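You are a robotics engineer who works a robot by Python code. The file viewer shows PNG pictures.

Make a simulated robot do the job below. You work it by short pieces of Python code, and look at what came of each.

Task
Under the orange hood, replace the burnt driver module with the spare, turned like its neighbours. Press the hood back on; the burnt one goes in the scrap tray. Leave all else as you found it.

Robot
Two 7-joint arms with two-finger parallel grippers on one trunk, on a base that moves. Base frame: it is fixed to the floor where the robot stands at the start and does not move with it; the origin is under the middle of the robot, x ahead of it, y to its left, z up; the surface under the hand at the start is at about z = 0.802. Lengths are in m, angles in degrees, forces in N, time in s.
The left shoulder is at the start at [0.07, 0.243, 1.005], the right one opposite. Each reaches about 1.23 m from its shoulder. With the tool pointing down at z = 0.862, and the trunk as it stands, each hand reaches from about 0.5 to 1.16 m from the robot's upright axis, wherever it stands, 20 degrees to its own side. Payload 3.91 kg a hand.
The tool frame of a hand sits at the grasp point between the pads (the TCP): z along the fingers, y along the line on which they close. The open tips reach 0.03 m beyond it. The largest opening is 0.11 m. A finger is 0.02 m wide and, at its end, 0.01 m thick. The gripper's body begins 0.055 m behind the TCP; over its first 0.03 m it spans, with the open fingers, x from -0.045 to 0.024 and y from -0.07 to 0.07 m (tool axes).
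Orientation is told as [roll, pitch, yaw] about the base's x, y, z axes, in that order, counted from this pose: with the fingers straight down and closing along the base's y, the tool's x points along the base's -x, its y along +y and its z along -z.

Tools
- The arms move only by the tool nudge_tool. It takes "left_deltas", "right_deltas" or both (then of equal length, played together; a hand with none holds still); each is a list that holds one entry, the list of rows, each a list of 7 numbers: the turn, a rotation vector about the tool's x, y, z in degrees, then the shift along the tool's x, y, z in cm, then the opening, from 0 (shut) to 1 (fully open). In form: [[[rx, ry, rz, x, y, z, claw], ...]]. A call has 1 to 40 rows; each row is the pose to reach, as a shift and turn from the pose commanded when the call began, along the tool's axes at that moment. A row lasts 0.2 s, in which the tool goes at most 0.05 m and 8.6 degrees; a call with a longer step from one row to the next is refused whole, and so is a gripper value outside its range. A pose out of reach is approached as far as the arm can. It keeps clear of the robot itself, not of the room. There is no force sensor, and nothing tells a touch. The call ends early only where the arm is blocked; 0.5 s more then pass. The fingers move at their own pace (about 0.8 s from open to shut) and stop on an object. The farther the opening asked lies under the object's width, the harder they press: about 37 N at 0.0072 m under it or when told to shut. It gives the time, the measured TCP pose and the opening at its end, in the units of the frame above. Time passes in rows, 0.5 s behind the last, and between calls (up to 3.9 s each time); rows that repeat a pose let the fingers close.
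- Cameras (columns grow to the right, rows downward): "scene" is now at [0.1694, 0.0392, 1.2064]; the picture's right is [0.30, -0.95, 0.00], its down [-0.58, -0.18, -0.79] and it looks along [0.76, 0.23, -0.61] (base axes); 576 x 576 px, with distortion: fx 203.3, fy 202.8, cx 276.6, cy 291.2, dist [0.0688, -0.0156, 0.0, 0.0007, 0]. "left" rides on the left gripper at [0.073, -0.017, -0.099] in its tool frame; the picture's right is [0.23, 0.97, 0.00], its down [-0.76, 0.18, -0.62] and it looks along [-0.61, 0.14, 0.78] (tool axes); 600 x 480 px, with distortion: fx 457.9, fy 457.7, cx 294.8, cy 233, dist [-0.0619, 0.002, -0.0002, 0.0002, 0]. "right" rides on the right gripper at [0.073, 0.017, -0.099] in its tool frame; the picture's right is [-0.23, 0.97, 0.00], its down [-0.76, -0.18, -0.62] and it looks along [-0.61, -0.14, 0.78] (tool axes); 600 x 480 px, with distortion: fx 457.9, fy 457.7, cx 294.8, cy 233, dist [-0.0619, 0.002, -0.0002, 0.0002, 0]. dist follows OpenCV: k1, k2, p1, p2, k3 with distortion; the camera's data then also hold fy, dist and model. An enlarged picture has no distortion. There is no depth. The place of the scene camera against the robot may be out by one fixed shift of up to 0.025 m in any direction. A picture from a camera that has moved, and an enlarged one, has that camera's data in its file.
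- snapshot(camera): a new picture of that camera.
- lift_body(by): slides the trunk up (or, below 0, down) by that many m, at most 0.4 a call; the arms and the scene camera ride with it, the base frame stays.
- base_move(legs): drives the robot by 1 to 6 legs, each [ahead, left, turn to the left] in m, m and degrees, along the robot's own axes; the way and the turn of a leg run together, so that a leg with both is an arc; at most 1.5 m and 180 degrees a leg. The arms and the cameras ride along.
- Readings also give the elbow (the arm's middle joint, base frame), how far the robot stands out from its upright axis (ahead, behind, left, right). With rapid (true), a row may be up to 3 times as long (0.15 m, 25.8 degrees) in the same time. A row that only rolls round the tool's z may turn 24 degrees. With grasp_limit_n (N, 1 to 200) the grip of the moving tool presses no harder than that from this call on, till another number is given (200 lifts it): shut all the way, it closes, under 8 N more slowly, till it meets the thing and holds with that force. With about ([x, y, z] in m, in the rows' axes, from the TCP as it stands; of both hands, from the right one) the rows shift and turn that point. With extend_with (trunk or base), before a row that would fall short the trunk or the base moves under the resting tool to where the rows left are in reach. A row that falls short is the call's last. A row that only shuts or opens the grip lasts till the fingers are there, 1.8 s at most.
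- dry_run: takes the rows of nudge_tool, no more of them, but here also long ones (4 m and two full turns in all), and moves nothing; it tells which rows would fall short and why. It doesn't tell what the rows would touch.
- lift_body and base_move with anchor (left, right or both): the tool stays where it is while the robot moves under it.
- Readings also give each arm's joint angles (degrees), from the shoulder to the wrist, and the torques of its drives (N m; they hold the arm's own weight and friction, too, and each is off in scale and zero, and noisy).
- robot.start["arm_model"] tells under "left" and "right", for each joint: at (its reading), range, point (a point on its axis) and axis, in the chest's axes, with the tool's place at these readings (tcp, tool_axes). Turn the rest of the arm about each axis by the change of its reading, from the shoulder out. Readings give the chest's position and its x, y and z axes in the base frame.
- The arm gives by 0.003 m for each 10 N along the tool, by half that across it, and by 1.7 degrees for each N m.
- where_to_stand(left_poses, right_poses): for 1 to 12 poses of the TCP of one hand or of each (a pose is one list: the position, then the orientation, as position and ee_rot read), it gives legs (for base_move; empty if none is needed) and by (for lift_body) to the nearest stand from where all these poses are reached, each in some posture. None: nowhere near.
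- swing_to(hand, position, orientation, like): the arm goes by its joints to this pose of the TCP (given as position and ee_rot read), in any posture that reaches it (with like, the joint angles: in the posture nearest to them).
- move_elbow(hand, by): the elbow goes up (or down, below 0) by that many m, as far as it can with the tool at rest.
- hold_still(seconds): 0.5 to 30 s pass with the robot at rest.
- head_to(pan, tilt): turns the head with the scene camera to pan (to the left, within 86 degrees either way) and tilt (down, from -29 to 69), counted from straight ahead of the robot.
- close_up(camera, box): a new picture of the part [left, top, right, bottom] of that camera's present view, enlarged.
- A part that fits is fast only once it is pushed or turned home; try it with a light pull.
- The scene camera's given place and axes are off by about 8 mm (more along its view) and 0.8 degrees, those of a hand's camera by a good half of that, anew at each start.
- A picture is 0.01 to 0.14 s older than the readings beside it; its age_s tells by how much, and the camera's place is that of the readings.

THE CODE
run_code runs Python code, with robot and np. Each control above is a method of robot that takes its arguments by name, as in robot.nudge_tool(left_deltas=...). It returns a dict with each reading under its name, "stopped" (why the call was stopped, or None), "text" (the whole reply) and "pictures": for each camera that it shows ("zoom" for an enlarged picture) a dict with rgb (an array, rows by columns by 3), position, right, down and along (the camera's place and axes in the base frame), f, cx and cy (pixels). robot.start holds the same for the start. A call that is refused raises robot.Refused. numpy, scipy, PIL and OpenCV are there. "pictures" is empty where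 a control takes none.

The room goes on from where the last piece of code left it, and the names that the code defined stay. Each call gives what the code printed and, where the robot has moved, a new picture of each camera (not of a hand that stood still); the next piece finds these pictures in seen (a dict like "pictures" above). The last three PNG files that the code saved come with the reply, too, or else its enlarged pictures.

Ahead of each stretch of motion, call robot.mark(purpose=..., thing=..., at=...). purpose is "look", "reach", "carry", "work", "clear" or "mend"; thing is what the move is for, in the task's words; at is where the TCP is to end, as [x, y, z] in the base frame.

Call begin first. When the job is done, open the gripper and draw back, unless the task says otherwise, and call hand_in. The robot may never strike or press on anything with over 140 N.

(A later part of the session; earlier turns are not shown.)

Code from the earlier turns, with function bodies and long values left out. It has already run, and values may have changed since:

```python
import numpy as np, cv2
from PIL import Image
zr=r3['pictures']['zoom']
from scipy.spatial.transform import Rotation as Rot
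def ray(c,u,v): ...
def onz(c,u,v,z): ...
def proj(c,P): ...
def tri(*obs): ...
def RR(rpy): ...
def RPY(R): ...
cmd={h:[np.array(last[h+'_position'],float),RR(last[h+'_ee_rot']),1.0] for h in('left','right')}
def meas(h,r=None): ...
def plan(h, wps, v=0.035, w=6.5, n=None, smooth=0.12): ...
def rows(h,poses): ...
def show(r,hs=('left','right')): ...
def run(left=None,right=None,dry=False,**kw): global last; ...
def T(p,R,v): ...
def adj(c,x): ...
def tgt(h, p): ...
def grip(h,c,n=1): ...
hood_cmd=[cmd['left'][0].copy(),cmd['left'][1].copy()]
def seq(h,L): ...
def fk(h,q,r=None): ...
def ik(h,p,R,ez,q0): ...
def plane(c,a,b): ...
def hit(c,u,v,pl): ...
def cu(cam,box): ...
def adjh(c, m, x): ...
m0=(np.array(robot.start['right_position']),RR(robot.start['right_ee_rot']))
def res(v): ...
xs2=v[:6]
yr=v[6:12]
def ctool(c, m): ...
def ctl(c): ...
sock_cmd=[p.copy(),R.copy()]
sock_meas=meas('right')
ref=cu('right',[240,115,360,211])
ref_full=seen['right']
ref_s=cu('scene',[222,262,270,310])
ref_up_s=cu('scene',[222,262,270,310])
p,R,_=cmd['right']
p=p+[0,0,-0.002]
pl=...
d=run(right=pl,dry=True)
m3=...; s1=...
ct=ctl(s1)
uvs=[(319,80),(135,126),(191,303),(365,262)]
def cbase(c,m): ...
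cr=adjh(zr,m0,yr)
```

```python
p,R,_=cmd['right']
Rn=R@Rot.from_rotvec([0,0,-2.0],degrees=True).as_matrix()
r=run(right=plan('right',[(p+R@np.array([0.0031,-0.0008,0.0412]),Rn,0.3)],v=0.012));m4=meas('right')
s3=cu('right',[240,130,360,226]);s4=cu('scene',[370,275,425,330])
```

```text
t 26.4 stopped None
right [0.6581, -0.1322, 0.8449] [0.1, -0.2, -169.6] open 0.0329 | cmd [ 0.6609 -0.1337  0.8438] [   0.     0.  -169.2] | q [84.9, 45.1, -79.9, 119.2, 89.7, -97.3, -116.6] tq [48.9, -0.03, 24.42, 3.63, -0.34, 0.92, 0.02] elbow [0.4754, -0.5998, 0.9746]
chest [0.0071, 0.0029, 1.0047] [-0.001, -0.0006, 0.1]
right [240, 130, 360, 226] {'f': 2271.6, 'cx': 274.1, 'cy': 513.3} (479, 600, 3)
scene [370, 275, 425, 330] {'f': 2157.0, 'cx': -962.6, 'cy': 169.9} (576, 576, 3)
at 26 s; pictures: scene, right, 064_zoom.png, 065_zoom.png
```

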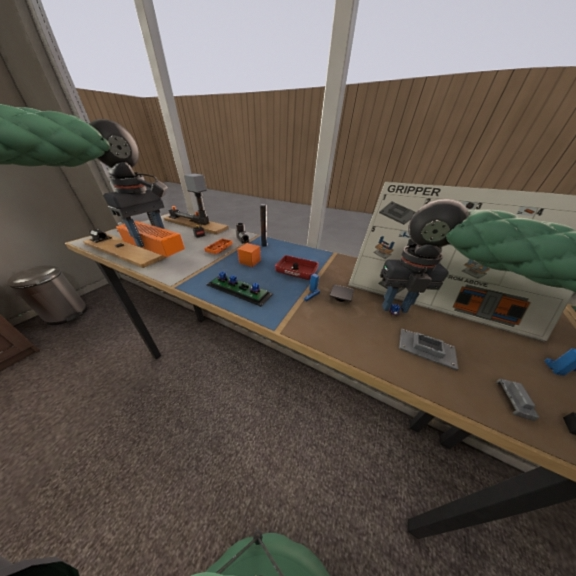

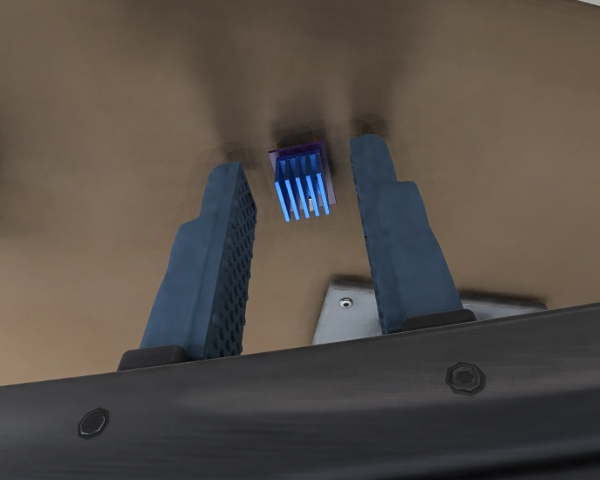

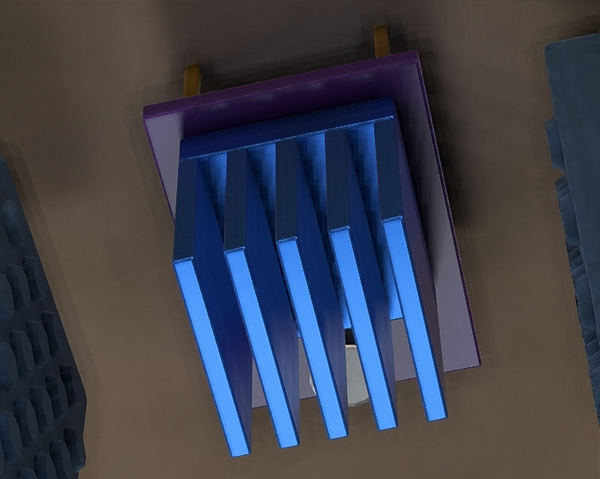

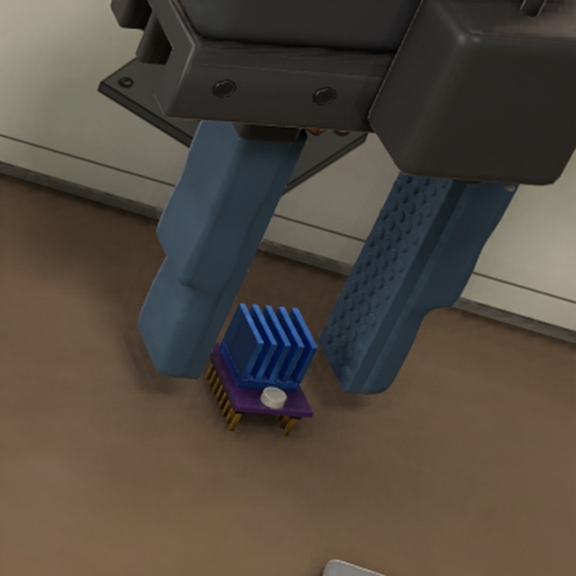

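```python
ct=ctl(s3)
Q=np.array([onz(ct,*uv,0.0175) for uv in[(403,217),(173,262),(232,457),(448,418)]]);print(Q.mean(0),np.linalg.norm(Q-np.roll(Q,1,0),axis=1),np.degrees(np.arctan2(*(Q[0]+Q[1]-Q[2]-Q[3])[1::-1])))
p,R,_=cmd['right']
r=run(right=[(p,R,0.0)])
sp=cu('right',[240,115,360,211]);sp_s=cu('scene',[370,275,425,330])
```

```text
[-0.0004  0.0004  0.0175] [0.015 0.014 0.015 0.014] 0.07055030771938844
t 26.9 stopped None
right [0.6584, -0.1327, 0.8445] [0.1, -0.2, -169.1] open 0.0128 | cmd [ 0.6609 -0.1337  0.8438] [   0.     0.  -169.2] | q [84.9, 45.1, -80.0, 119.2, 89.7, -97.3, -117.2] tq [50.04, 0.23, 24.18, 3.21, -0.37, 0.88, -0.03] elbow [0.4754, -0.5998, 0.9746]
chest [0.0071, 0.0028, 1.0046] [-0.001, -0.0006, 0.1]
right [240, 115, 360, 211] {'f': 2267.6, 'cx': 274.0, 'cy': 587.7} (479, 600, 3)
scene [370, 275, 425, 330] {'f': 2157.0, 'cx': -962.6, 'cy': 169.9} (576, 576, 3)
at 27 s; pictures: scene, right, 068_zoom.png, 069_zoom.png
```

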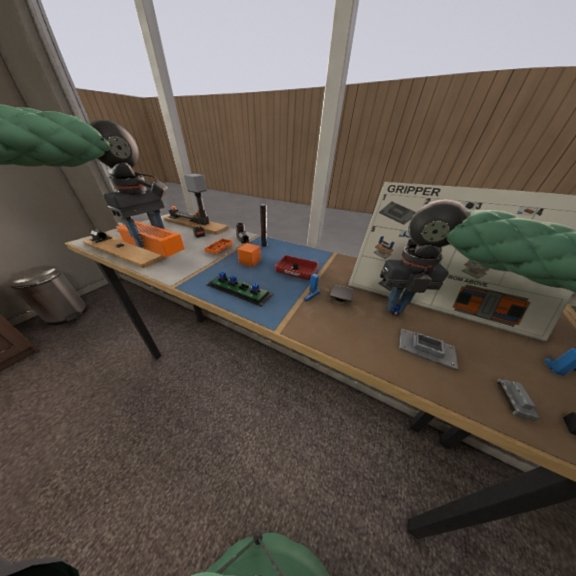

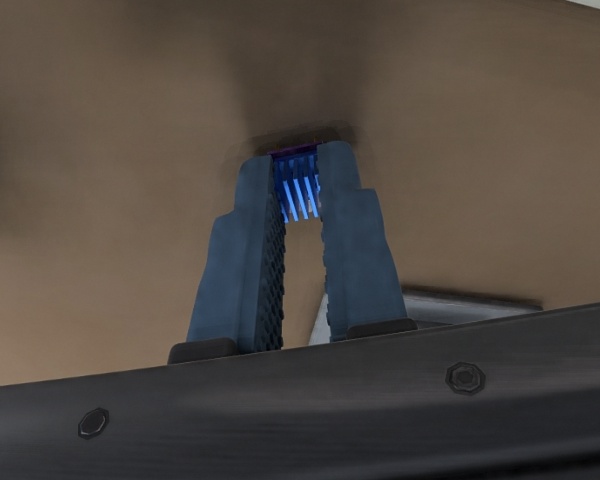

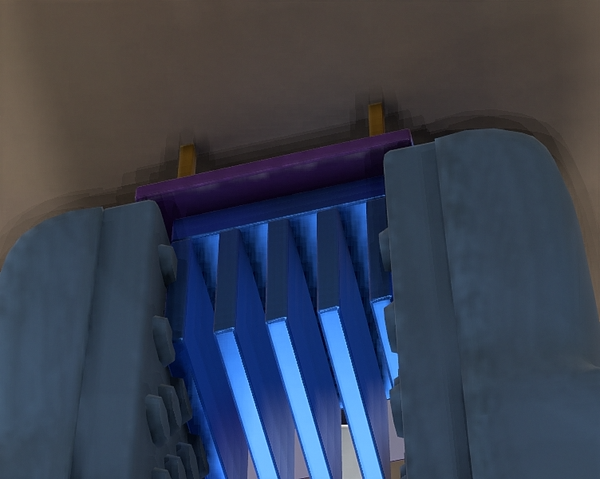

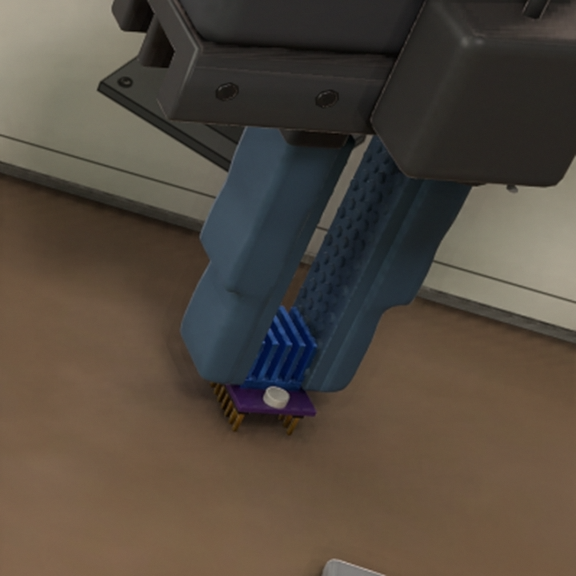

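```python
robot.mark(purpose='carry',thing='spare driver module',at=[0.618,0.2735,0.862])
p,R,_=cmd['right']
hov=sock_cmd[0]+[0,0,0.014]
pl=plan('right',[(p+[-0.002,0.003,0.04],[0,0,189],None),([0.635,-0.03,0.93],[0,0,158],None),([0.618,0.17,0.93],[0,0,100],None),(hov+[0,-0.004,0.03],[0,0,79],None),(hov,sock_cmd[1],None)],v=0.032)
pl.append(pl[-1])
print(len(pl))
d=run(right=pl,dry=True)
if 'every row' in d['text']:
    r=run(right=pl);m5=meas('right')
    h1=cu('right',[240,85,360,181]);h1s=cu('scene',[222,262,270,310]);h1b=cu('right',[240,115,360,211])
```

```text
24
every row is in reach
t 32.0 stopped None
right [0.6175, 0.2744, 0.8758] [0.2, 0.0, 78.3] open 0.0127 | cmd [0.6194 0.2737 0.8758] [ 0.   0.  78.1] | q [93.3, 2.8, -86.4, 97.1, 93.3, -93.0, 16.3] tq [57.76, -1.06, 26.54, 0.38, -0.22, 0.81, 0.03] elbow [0.6122, -0.2336, 1.043]
chest [0.0082, 0.0061, 1.0085] [-0.001, -0.0006, 0.1]
right [240, 85, 360, 181] {'f': 2257.3, 'cx': 274.0, 'cy': 735.5} (479, 600, 3)
scene [222, 262, 270, 310] {'f': 2435.8, 'cx': 653.3, 'cy': 350.6} (576, 576, 3)
right [240, 115, 360, 211] {'f': 2267.6, 'cx': 274.0, 'cy': 587.7} (479, 600, 3)
at 32 s; pictures: scene, right, 073_zoom.png, 074_zoom.png, 075_zoom.png
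```

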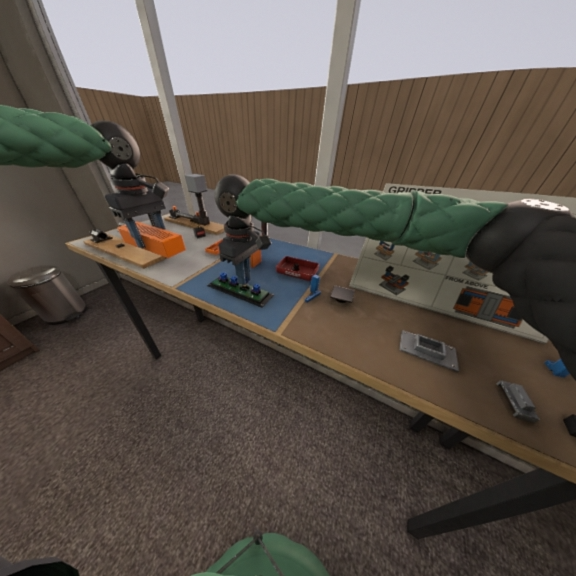

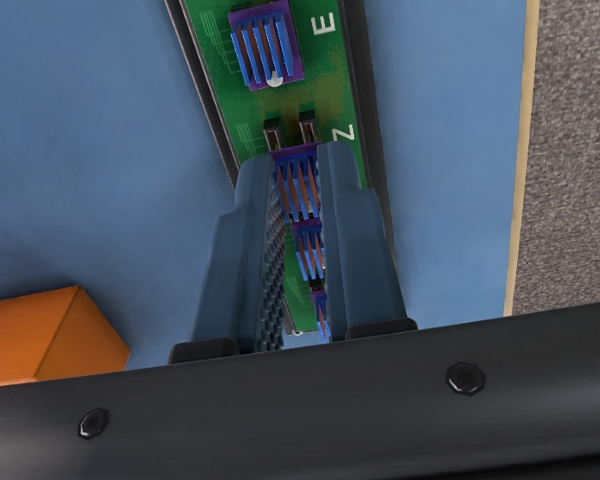

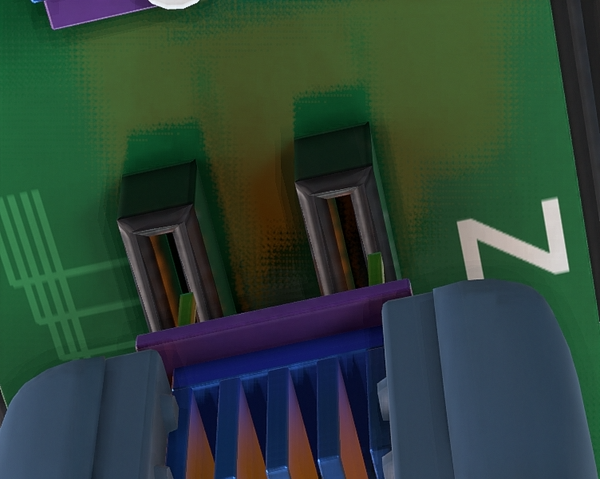

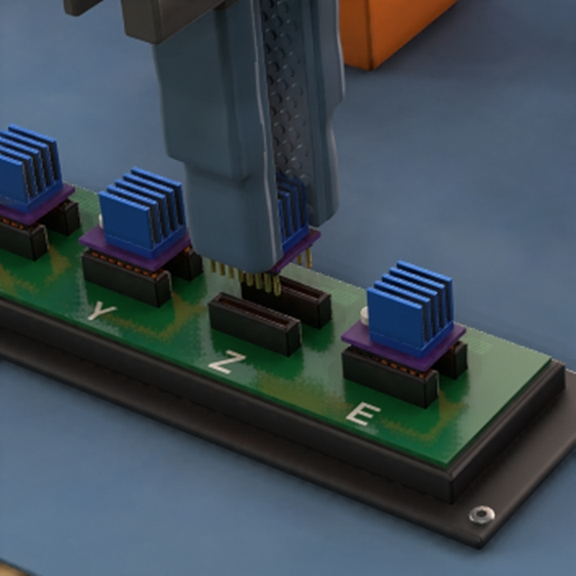

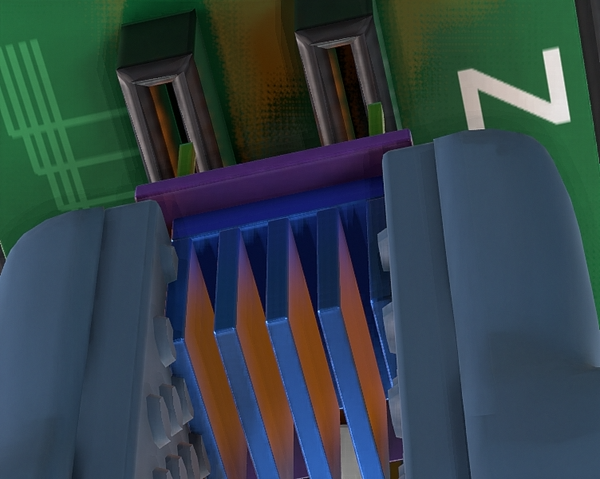

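```python
h1f=seen['right']
h2s=cu('scene',[233,277,257,301])
def save(name,*ims,scale=1):
    H=max(i.shape[0] for i in ims)
    im=np.hstack([np.pad(i,((0,H-i.shape[0]),(0,0),(0,0))) for i in ims])
    Image.fromarray(cv2.resize(im,None,fx=scale,fy=scale,interpolation=cv2.INTER_CUBIC)).save(name)
def gam(i,g=0.55):return (255*(i/255.)**g).astype(np.uint8)
save('cmp_scene.png',gam(ref_s['rgb'][220:360,190:350]),gam(ref_up_s['rgb'][200:340,190:350]),gam(h1s['rgb'][220:360,190:350]),scale=3)
save('h2s.png',gam(h2s['rgb']),scale=1.5)
# pose change of the hand camera against the seated reference, from features on the flat green board and mat
g0=cv2.cvtColor(ref_full['rgb'],cv2.COLOR_RGB2GRAY);gN=cv2.cvtColor(h1f['rgb'],cv2.COLOR_RGB2GRAY)
save('full.png',ref_full['rgb'][0:360,150:450],h1f['rgb'][0:360,150:450],scale=2)
```

```text
scene [233, 277, 257, 301] {'f': 3182.8, 'cx': 782.0, 'cy': 322.5} (576, 576, 3)
at 32 s; pictures: cmp_scene.png, h2s.png, full.png
```

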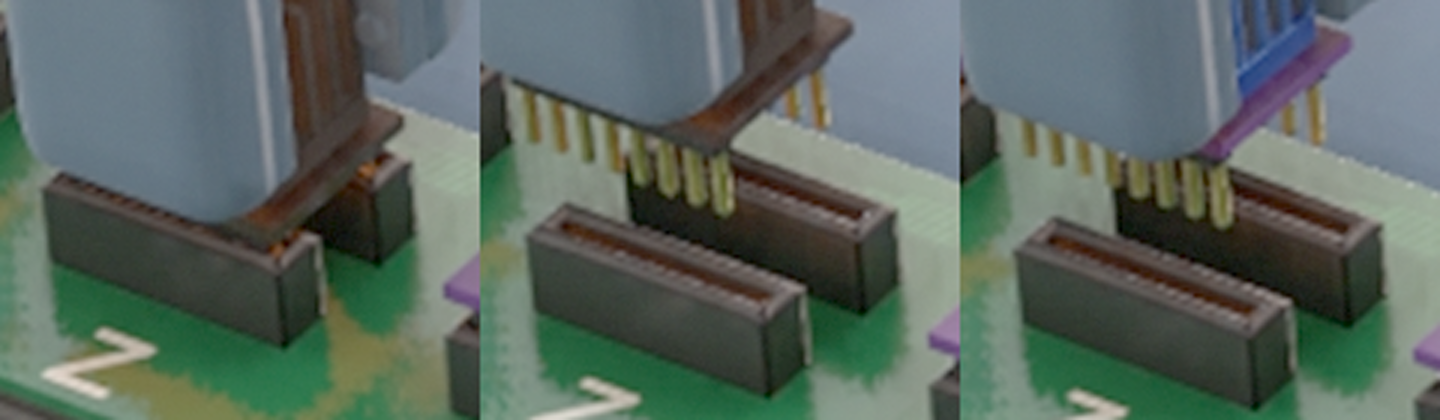

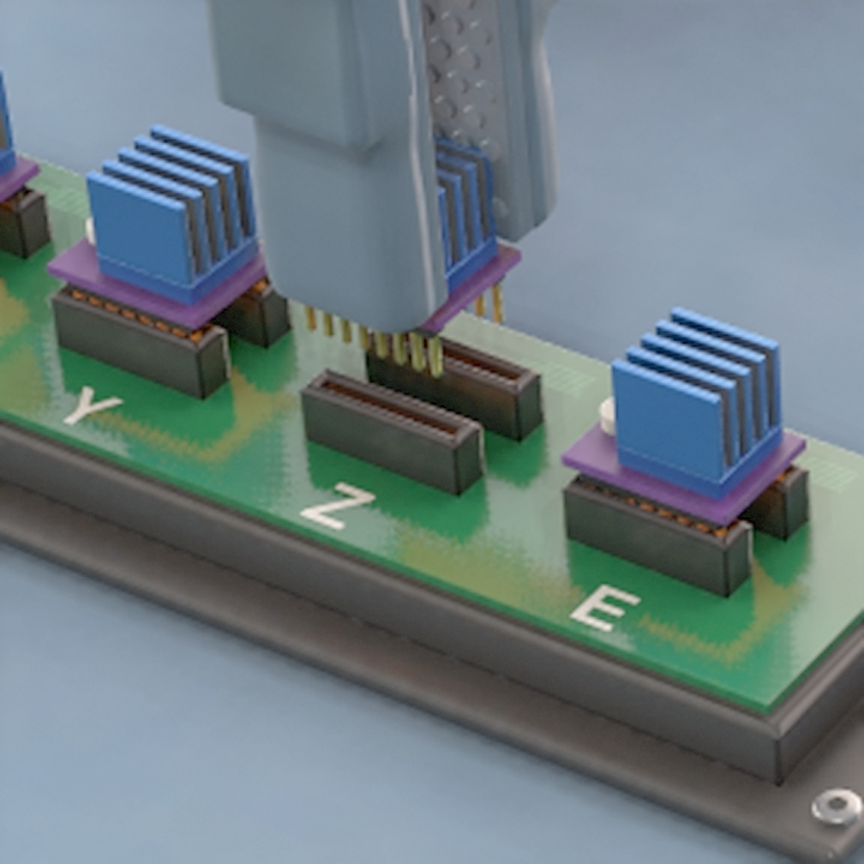

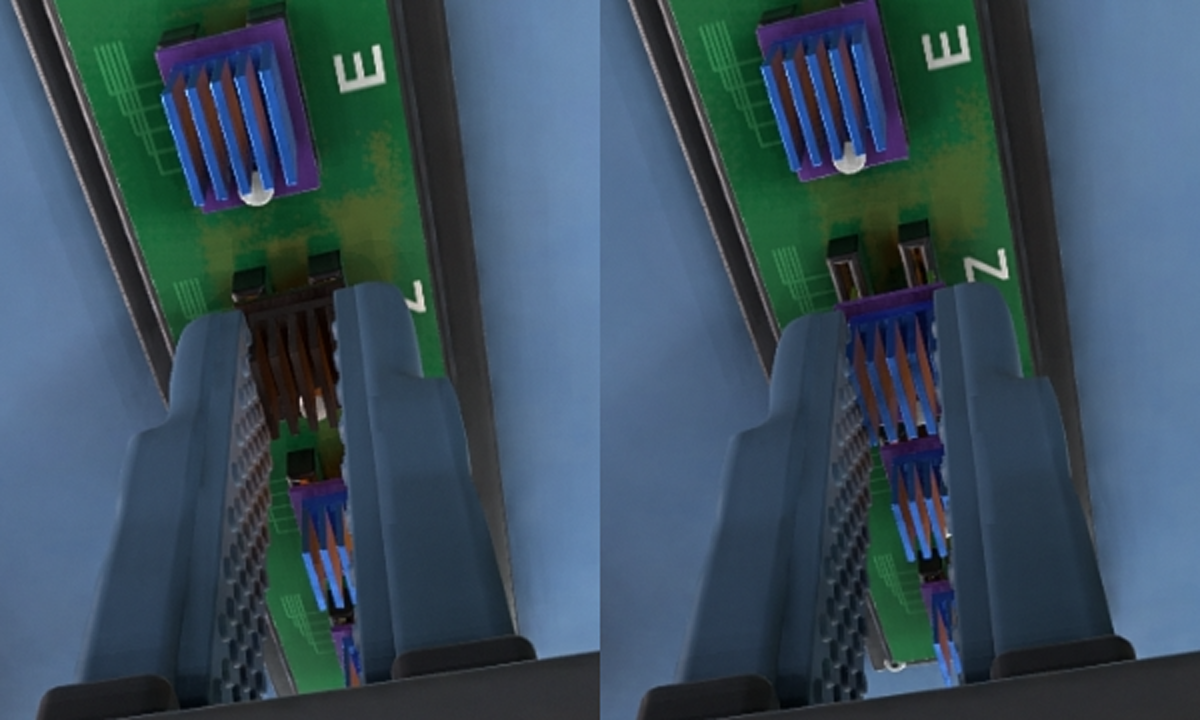

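```python
def stool(c,m):
    c=adj(c,xs2);p,R=m;c['position']=R.T@(c['position']-p)
    for k in('right','down','along'):c[k]=R.T@c[k]
    return c
ct=ctl(h1);cs=stool(h2s,m5)
pinL=hit(ct,186.5,294,(np.array([0,0,0.0425]),np.array([0,0,1.])));pinR=hit(ct,375.5,254,(np.array([0,0,0.0425]),np.array([0,0,1.])))
pcbL=onz(ct,138,347,0.0323);pcbR=onz(ct,411,289,0.0323)
print(pinL,pinR,pcbL,pcbR)
ks=[(pcbL,(347.3,167.3)),(pinR-[0.0004,0,0],(291.3,250.7)),(pinL-[0.0004,0,0],(332.7,214.7)),(pinR-[0.0004+0.01778,0,0],(208,219.3))]
d=np.array([np.array(uv)-proj(cs,P)[0] for P,uv in ks]);print(d)
cs['cx']+=d.mean(0)[0];cs['cy']+=d.mean(0)[1]
for a,b in[((117,221),(360,248.7)),((194,203),(344.7,262.7)),((294,180),(320.7,282.7)),((372,163),(304.7,298))]:
    print(tri((ct,*a),(cs,*b)))
print(onz(cs,200.7,260.7,0.0505),onz(cs,304.7,298,0.0505))
# seated reference, same way
ct0=ctl(ref);cs0=stool(ref_s,sock_meas);P=onz(ct0,136,190,0.0325);d=np.array([190+403/3,220+115/3])-proj(cs0,P)[0];cs0['cx']+=d[0];cs0['cy']+=d[1]
for a,b in[((129,154),(190+411/3,220+163/3)),((402,96),(190+280/3,220+273/3))]:print('seated',tri((ct0,*a),(cs0,*b)))
```

```text
[ 0.007  -0.0065  0.0425] [0.007  0.0068 0.0425] [ 0.0091 -0.0089  0.0323] [0.0091 0.0091 0.0323]
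[[-1.3777  1.2681]
 [-0.9359  1.0192]
 [-1.6699  1.2926]
 [-6.8167 -2.2252]]
(array([ 0.0086, -0.0116,  0.0531]), [np.float64(6.57269002010487e-06), np.float64(6.5726900200960895e-06)])
(array([ 0.0091, -0.0058,  0.0525]), [np.float64(0.00011361043339445889), np.float64(0.00011361043339447702)])
(array([0.0091, 0.0017, 0.0524]), [np.float64(2.7575640235914953e-05), np.float64(2.757564023592146e-05)])
(array([0.0094, 0.0073, 0.0522]), [np.float64(0.00011831271208907765), np.float64(0.00011831271208905908)])
[-0.0129  0.0093  0.0505] [0.0109 0.009  0.0505]
seated (array([ 0.0094, -0.0096,  0.0378]), [np.float64(6.540146399611226e-05), np.float64(6.54014639961056e-05)])
seated (array([0.0098, 0.0089, 0.037 ]), [np.float64(3.587250119127689e-05), np.float64(3.5872501191291565e-05)])
at 32 s; pictures: none, as the robot has not moved
```

```python
p,R,_=cmd['right']
q=p+R@np.array([0,-0.0019,0.0075])
r=run(right=[(p+R@np.array([0,-0.0012,0.002]),R,0.0),(p+R@np.array([0,-0.0019,0.005]),R,0.0),(q,R,0.0),(q,R,0.0)]);m6=meas('right')
h3=cu('right',[240,85,360,181]);h3s=cu('scene',[233,277,257,301])
save('h3.png',gam(h3['rgb'][130:380,80:450],0.7),scale=3);save('h3s.png',gam(h3s['rgb'][120:360,160:400]),scale=4)
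```

```text
t 33.0 stopped None
right [0.6202, 0.2727, 0.8681] [0.2, 0.1, 78.3] open 0.0127 | cmd [0.6212 0.2733 0.8683] [ 0.   0.  78.1] | q [92.8, 2.9, -86.8, 97.0, 92.9, -92.7, 16.0] tq [57.52, -0.52, 26.63, 1.58, -0.38, 0.85, -0.1] elbow [0.6092, -0.2318, 1.0372]
chest [0.0082, 0.006, 1.0085] [-0.001, -0.0006, 0.1]
right [240, 85, 360, 181] {'f': 2257.3, 'cx': 274.0, 'cy': 735.5} (479, 600, 3)
scene [233, 277, 257, 301] {'f': 3182.8, 'cx': 782.0, 'cy': 322.5} (576, 576, 3)
at 33 s; pictures: scene, right, h3.png, h3s.png
```

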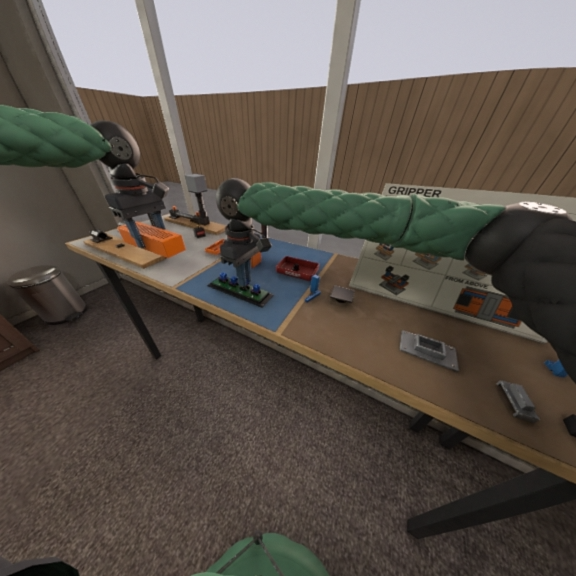

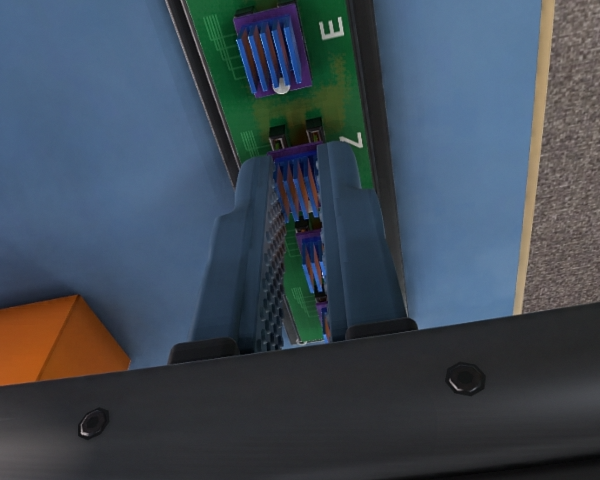

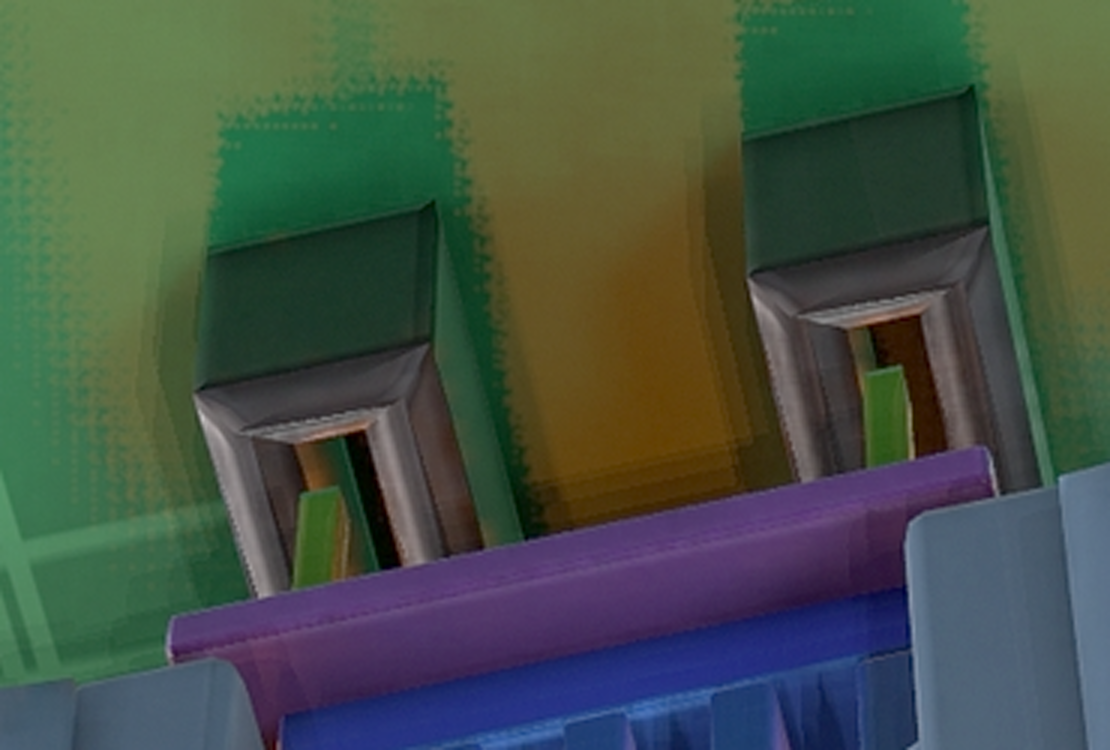

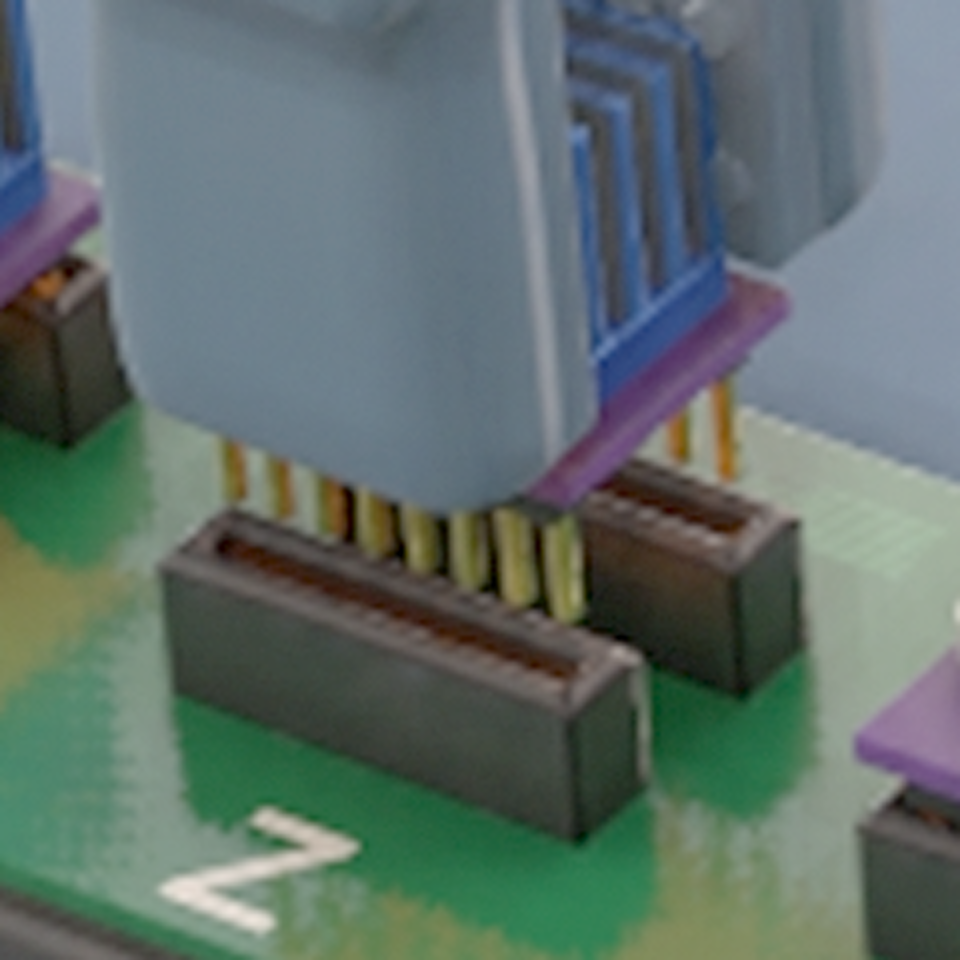

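```python
ct=ctl(h3);cs=stool(h3s,m6)
S4=lambda u,v:(160+(u+.5)/4-.5,120+(v+.5)/4-.5);H3=lambda u,v:(80+(u+.5)/3-.5,130+(v+.5)/3-.5)
pinL=onz(ct,*H3(320,490),0.0425);pinR=onz(ct,*H3(884,369),0.0425);pcbL=onz(ct,*H3(170,652),0.0323);print(pinL,pinR,pcbL)
ks=[(pcbL,S4(790,295)),(pinR-[0.0004,0,0],S4(566,621)),(pinL-[0.0004,0,0],S4(728,476))]
d=np.array([np.array(uv)-proj(cs,P)[0] for P,uv in ks]);print(d)
cs['cx']+=d.mean(0)[0];cs['cy']+=d.mean(0)[1]
Q=[]
for a,b in[((195,391),(798,518)),((431,343),(735,573)),((749,274),(638,660)),((988,226),(570,716))]:
    P,e=tri((ct,*H3(*a)),(cs,*S4(*b)));Q.append(P);print(P,e[0])
print(np.mean(Q,0))
```

```text
[ 0.0071 -0.0065  0.0425] [0.0071 0.0067 0.0425] [ 0.0091 -0.009   0.0323]
[[ -8.9137  -0.5994]
 [ -9.5347  -2.3471]
 [-10.0645  -2.4019]]
[ 0.0085 -0.0092  0.0459] 2.3399511432604868e-05
[ 0.0088 -0.0035  0.0454] 8.043063428704865e-05
[0.0086 0.004  0.0457] 2.926311292759352e-05
[0.0088 0.0096 0.0453] 5.16290463077347e-05
[0.0087 0.0002 0.0456]
at 33 s; pictures: none, as the robot has not moved
```

```python
robot.mark(purpose='work',thing='spare driver module into its socket',at=[0.620,0.273,0.860])
p,R,_=cmd['right'];ins0=p+R@np.array([-0.0004,0,0])
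r=run(right=[(ins0+[0,0,-d],R,0.0) for d in(0.001,0.0025,0.004,0.0055,0.007,0.0085,0.010,0.0115,0.0125,0.0125)]);m7=meas('right')
h4=cu('right',[240,115,360,211]);h4s=cu('scene',[233,277,257,301])
save('h4.png',gam(ref['rgb'],0.7),gam(h4['rgb'],0.7));save('h4s.png',gam(h4s['rgb'][100:440,20:560]),scale=2.5)
```

```text
t 35.3 stopped None
right [0.6201, 0.2737, 0.8609] [0.1, 0.0, 78.4] open 0.0127 | cmd [0.6213 0.2737 0.8558] [ 0.   0.  78.1] | q [92.2, 2.7, -87.2, 96.9, 92.3, -92.4, 15.9] tq [51.52, 0.32, 21.19, 1.16, -0.74, 0.65, -0.02] elbow [0.6082, -0.2307, 1.0301]
chest [0.008, 0.0054, 1.009] [-0.001, -0.0006, 0.1]
right [240, 115, 360, 211] {'f': 2267.6, 'cx': 274.0, 'cy': 587.7} (479, 600, 3)
scene [233, 277, 257, 301] {'f': 3182.8, 'cx': 782.0, 'cy': 322.5} (576, 576, 3)
at 35 s; pictures: scene, right, h4.png, h4s.png
```

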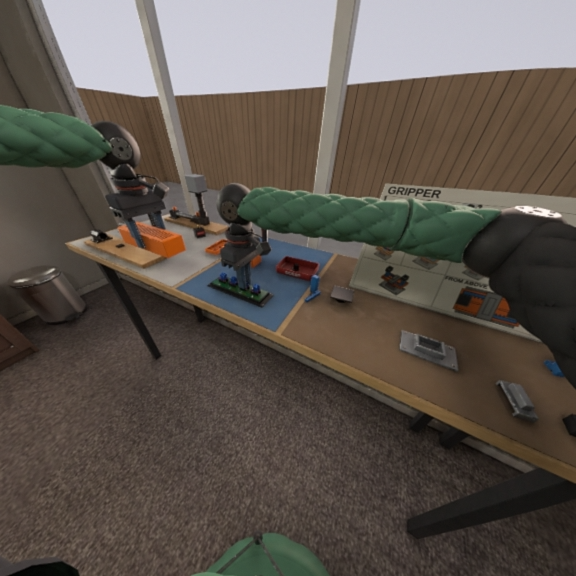

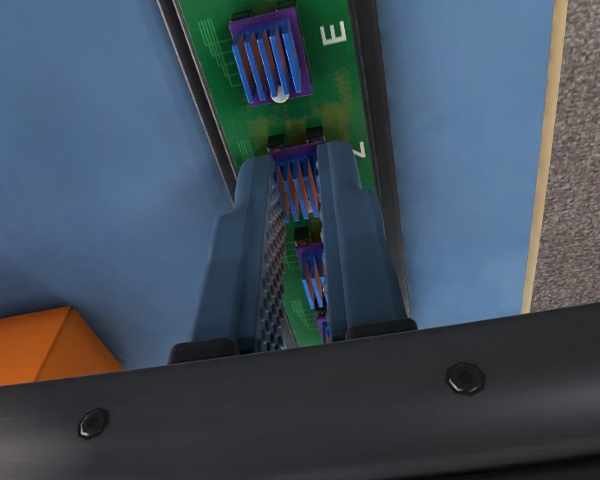

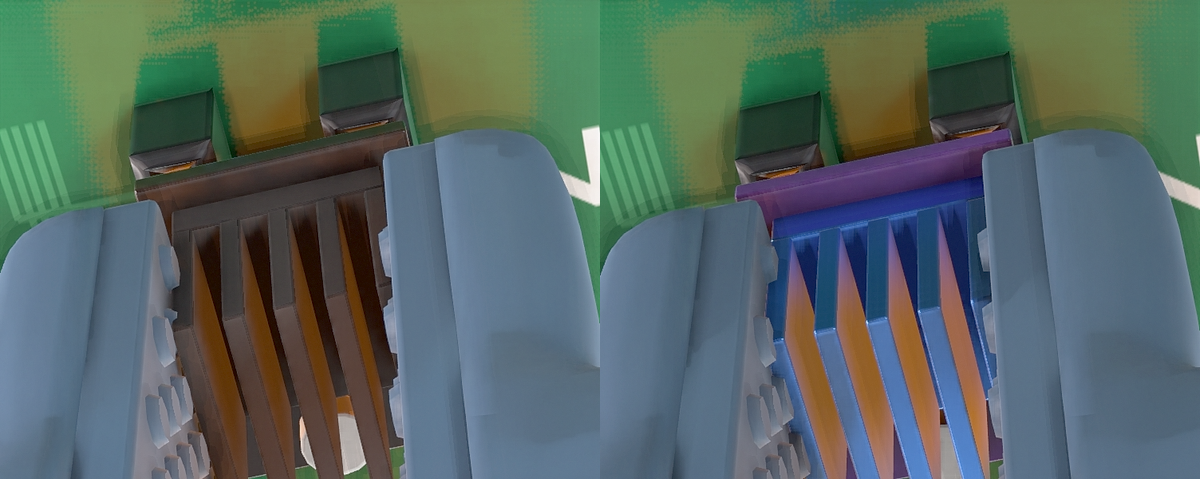

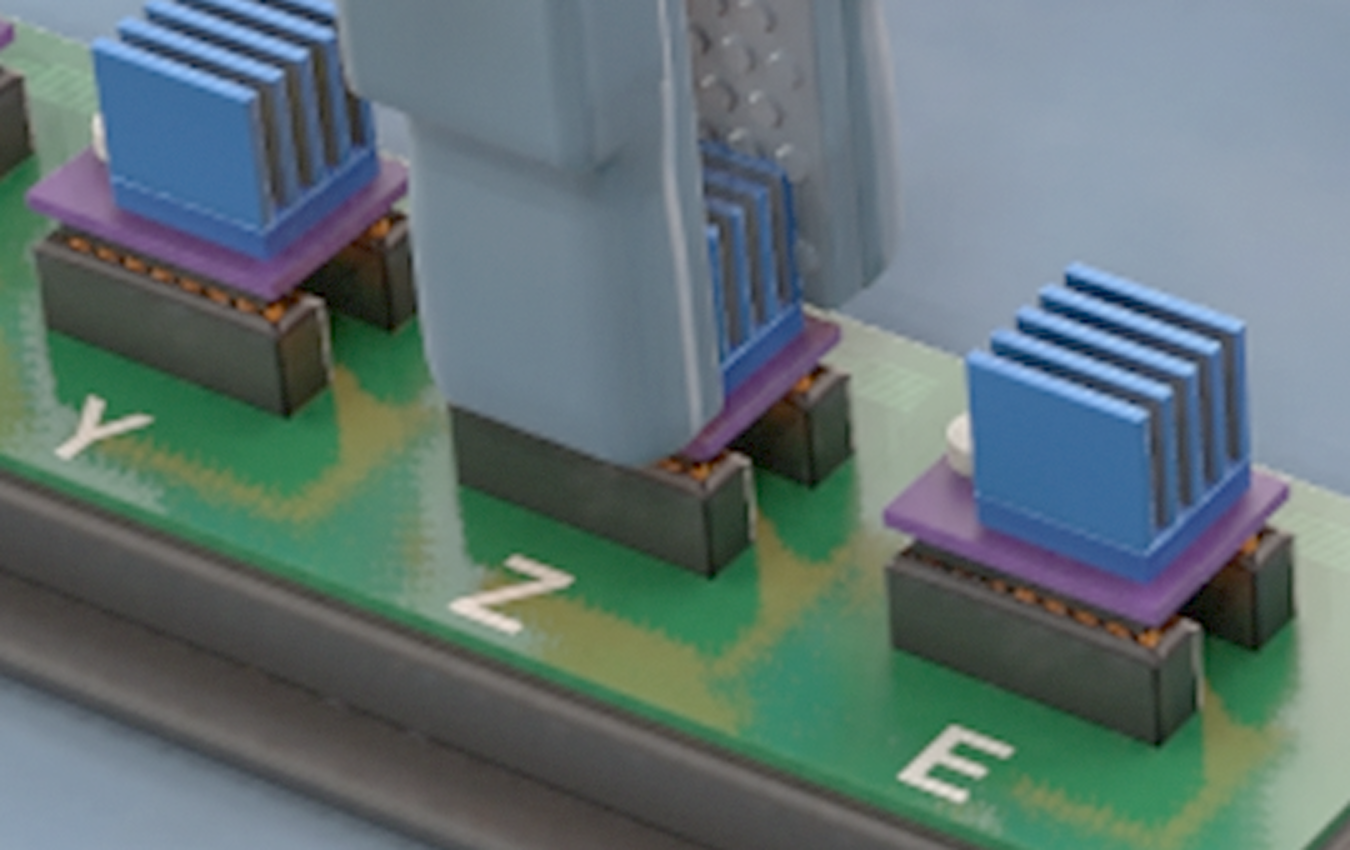

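```python
R=cmd['right'][1]
r=run(right=[(ins0+[0,0,-d],R,0.0) for d in(0.0145,0.016,0.016)])
h5=cu('right',[240,115,360,211])
r=run(right=[(ins0+[0,0,-d],R,0.0) for d in(0.012,0.008,0.0062,0.0058)])
h6=cu('right',[240,115,360,211]);h6s=cu('scene',[233,277,257,301])
save('h6.png',gam(h5['rgb'],0.7),gam(h6['rgb'],0.7));save('h6s.png',gam(h6s['rgb'][100:440,20:560]),scale=2.5)
```

```text
t 36.0 stopped None
right [0.6201, 0.2736, 0.8605] [0.1, -0.1, 78.4] open 0.0127 | cmd [0.6213 0.2737 0.8523] [ 0.   0.  78.1] | q [92.1, 2.8, -87.2, 96.9, 92.1, -92.3, 15.9] tq [47.63, -1.34, 15.97, 0.43, -0.75, 0.67, -0.12] elbow [0.6078, -0.2319, 1.0328]
chest [0.0075, 0.0053, 1.0092] [-0.001, -0.0006, 0.1]
right [240, 115, 360, 211] {'f': 2267.6, 'cx': 274.0, 'cy': 587.7} (479, 600, 3)
t 37.0 stopped None
right [0.6202, 0.2739, 0.8607] [0.3, 0.2, 78.3] open 0.0127 | cmd [0.6213 0.2737 0.8625] [ 0.   0.  78.1] | q [92.3, 2.7, -87.1, 96.9, 92.4, -92.7, 16.1] tq [64.81, -1.29, 34.09, 1.16, -0.47, 0.93, -0.02] elbow [0.6095, -0.2325, 1.0324]
chest [0.009, 0.0053, 1.0083] [-0.001, -0.0006, 0.1]
right [240, 115, 360, 211] {'f': 2267.6, 'cx': 274.0, 'cy': 587.7} (479, 600, 3)
scene [233, 277, 257, 301] {'f': 3182.8, 'cx': 782.0, 'cy': 322.5} (576, 576, 3)
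at 37 s; pictures: scene, h6.png, h6s.png
```

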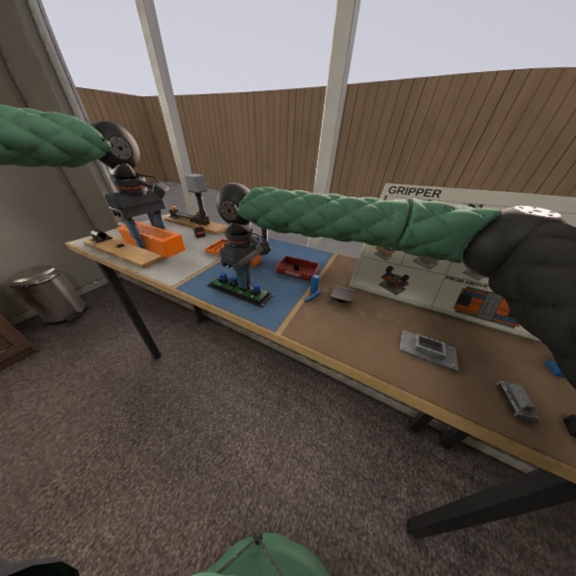

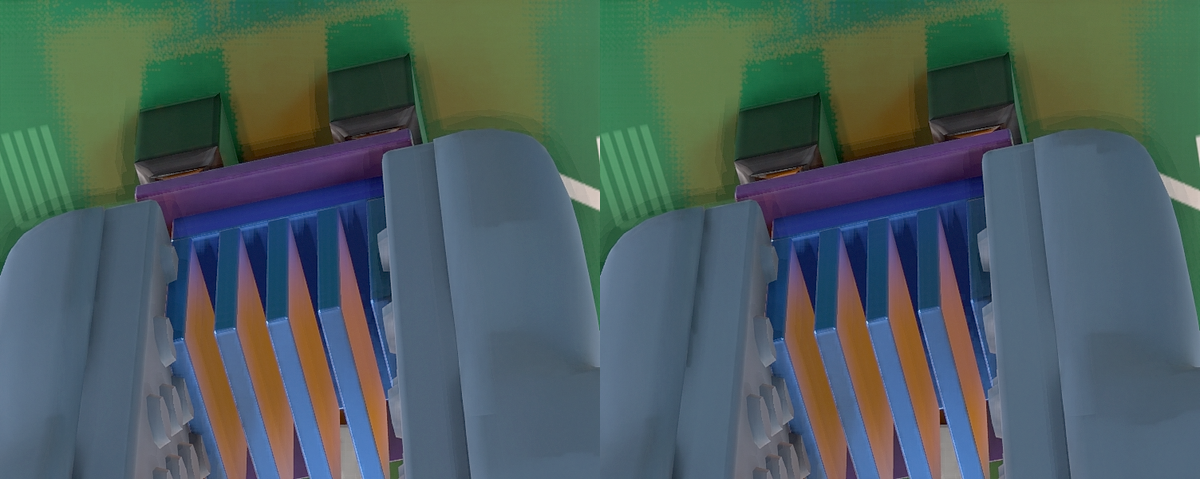

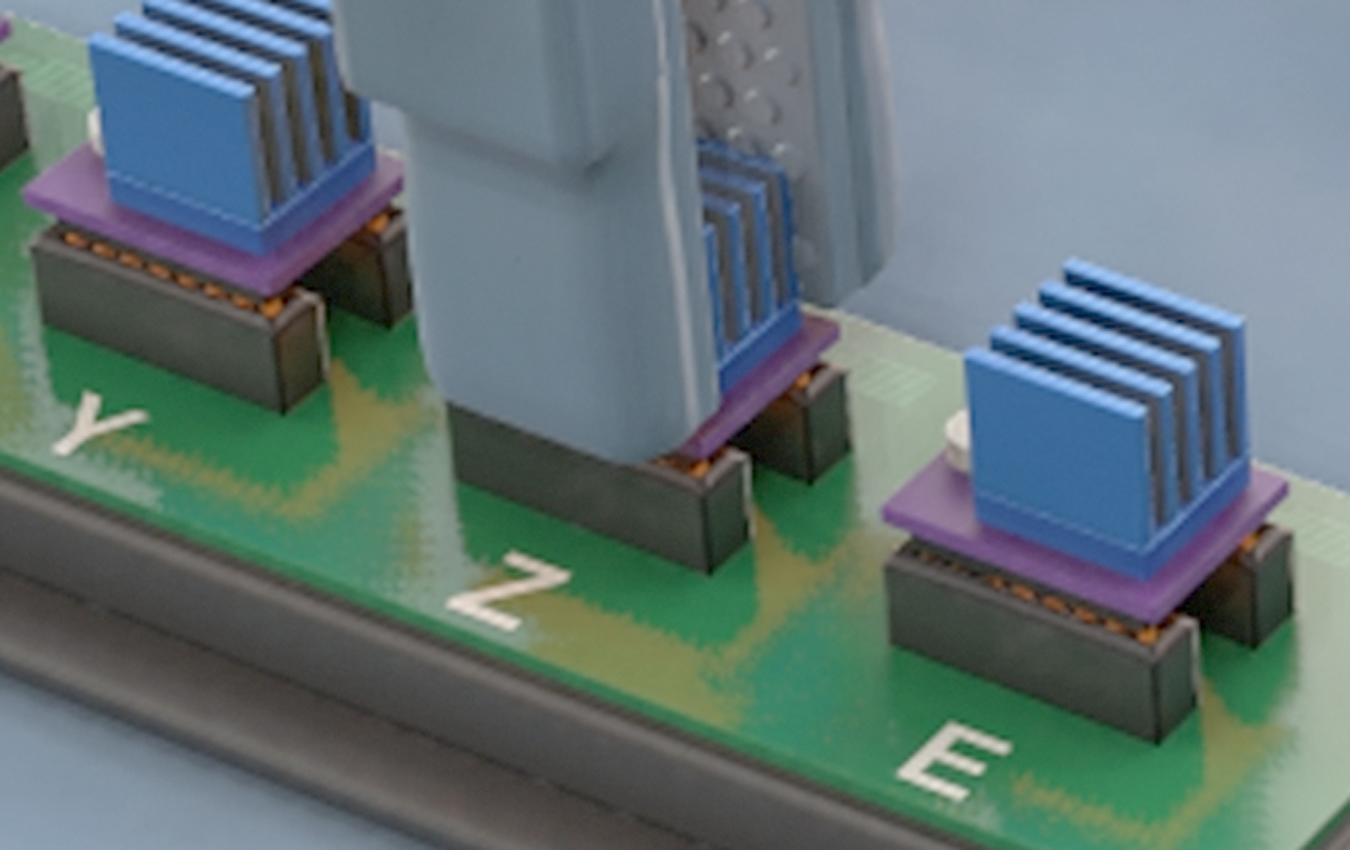

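```python
robot.mark(purpose='clear',thing='spare driver module',at=[0.62,0.273,0.905])
R=cmd['right'][1];q=ins0+[0,0,-0.009]
r=run(right=[(q,R,0.0),(q,R,0.3)])
robot.mark(purpose='carry',thing='orange hood (right hand draws back)',at=[0.623,0.297,0.908])
pr=plan('right',[(q+[0,0,0.04],None,0.3),([0.605,0.19,0.95],None,0.7),([0.585,0.055,0.96],None,1.0)],v=0.03)
pl=[tuple(cmd['left'])]*5+plan('left',[(hood_cmd[0]+[0,0.05,0.085],hood_cmd[1],None),(hood_cmd[0]+[0,0,0.062],hood_cmd[1],None)],v=0.03)
print(len(pr),len(pl))
print(np.round([ (pl[min(i,len(pl)-1)][0]-pr[min(i,len(pr)-1)][0])[1] for i in range(max(len(pl),len(pr)))],3))
r=run(left=pl,right=pr)
k1=cu('scene',[203,255,275,315]);k2=cu('scene',[228,274,266,304])
```

```text
t 37.8 stopped None
right [0.6184, 0.2754, 0.8597] [0.0, -0.2, 78.2] open 0.0327 | cmd [0.6213 0.2737 0.8593] [ 0.   0.  78.1] | q [92.1, 2.8, -87.0, 97.1, 91.9, -92.3, 16.1] tq [57.7, -0.11, 26.59, 2.01, -0.28, 0.92, -0.13] elbow [0.6108, -0.2322, 1.0299]
chest [0.0087, 0.0055, 1.0086] [-0.001, -0.0006, 0.1]
12 16
[0.276 0.276 0.278 0.298 0.329 0.352 0.357 0.355 0.353 0.352 0.343 0.321
 0.293 0.266 0.248 0.242]
t 41.4 stopped None
left [0.6244, 0.2964, 0.9093] [0.0, 0.1, 78.0] open 0.0576 | cmd [0.6255 0.2969 0.9074] [ 0.   0.  78.2] | q [-32.6, 132.8, 30.5, 124.0, 115.6, -63.3, 129.2] tq [30.27, 18.01, 11.13, -3.82, -0.33, -0.28, 0.86] elbow [0.3036, 0.6277, 1.3131]
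right [0.5825, 0.0559, 0.9604] [0.4, 0.0, 77.9] open 0.1092 | cmd [0.585 0.055 0.96 ] [ 0.   0.  78.1] | q [96.4, 25.3, -79.5, 117.9, 101.2, -98.7, 16.0] tq [52.62, -1.12, 25.41, -0.73, -0.32, 0.84, -0.16] elbow [0.5693, -0.4394, 1.0709]
chest [0.0093, 0.0019, 1.0073] [-0.001, -0.0006, 0.1]
scene [203, 255, 275, 315] {'f': 1640.6, 'cx': 589.1, 'cy': 337.7} (576, 576, 3)
scene [228, 274, 266, 304] {'f': 3093.4, 'cx': 737.7, 'cy': 321.5} (576, 576, 3)
at 41 s; pictures: scene, right, left, 094_zoom.png, 095_zoom.png
```

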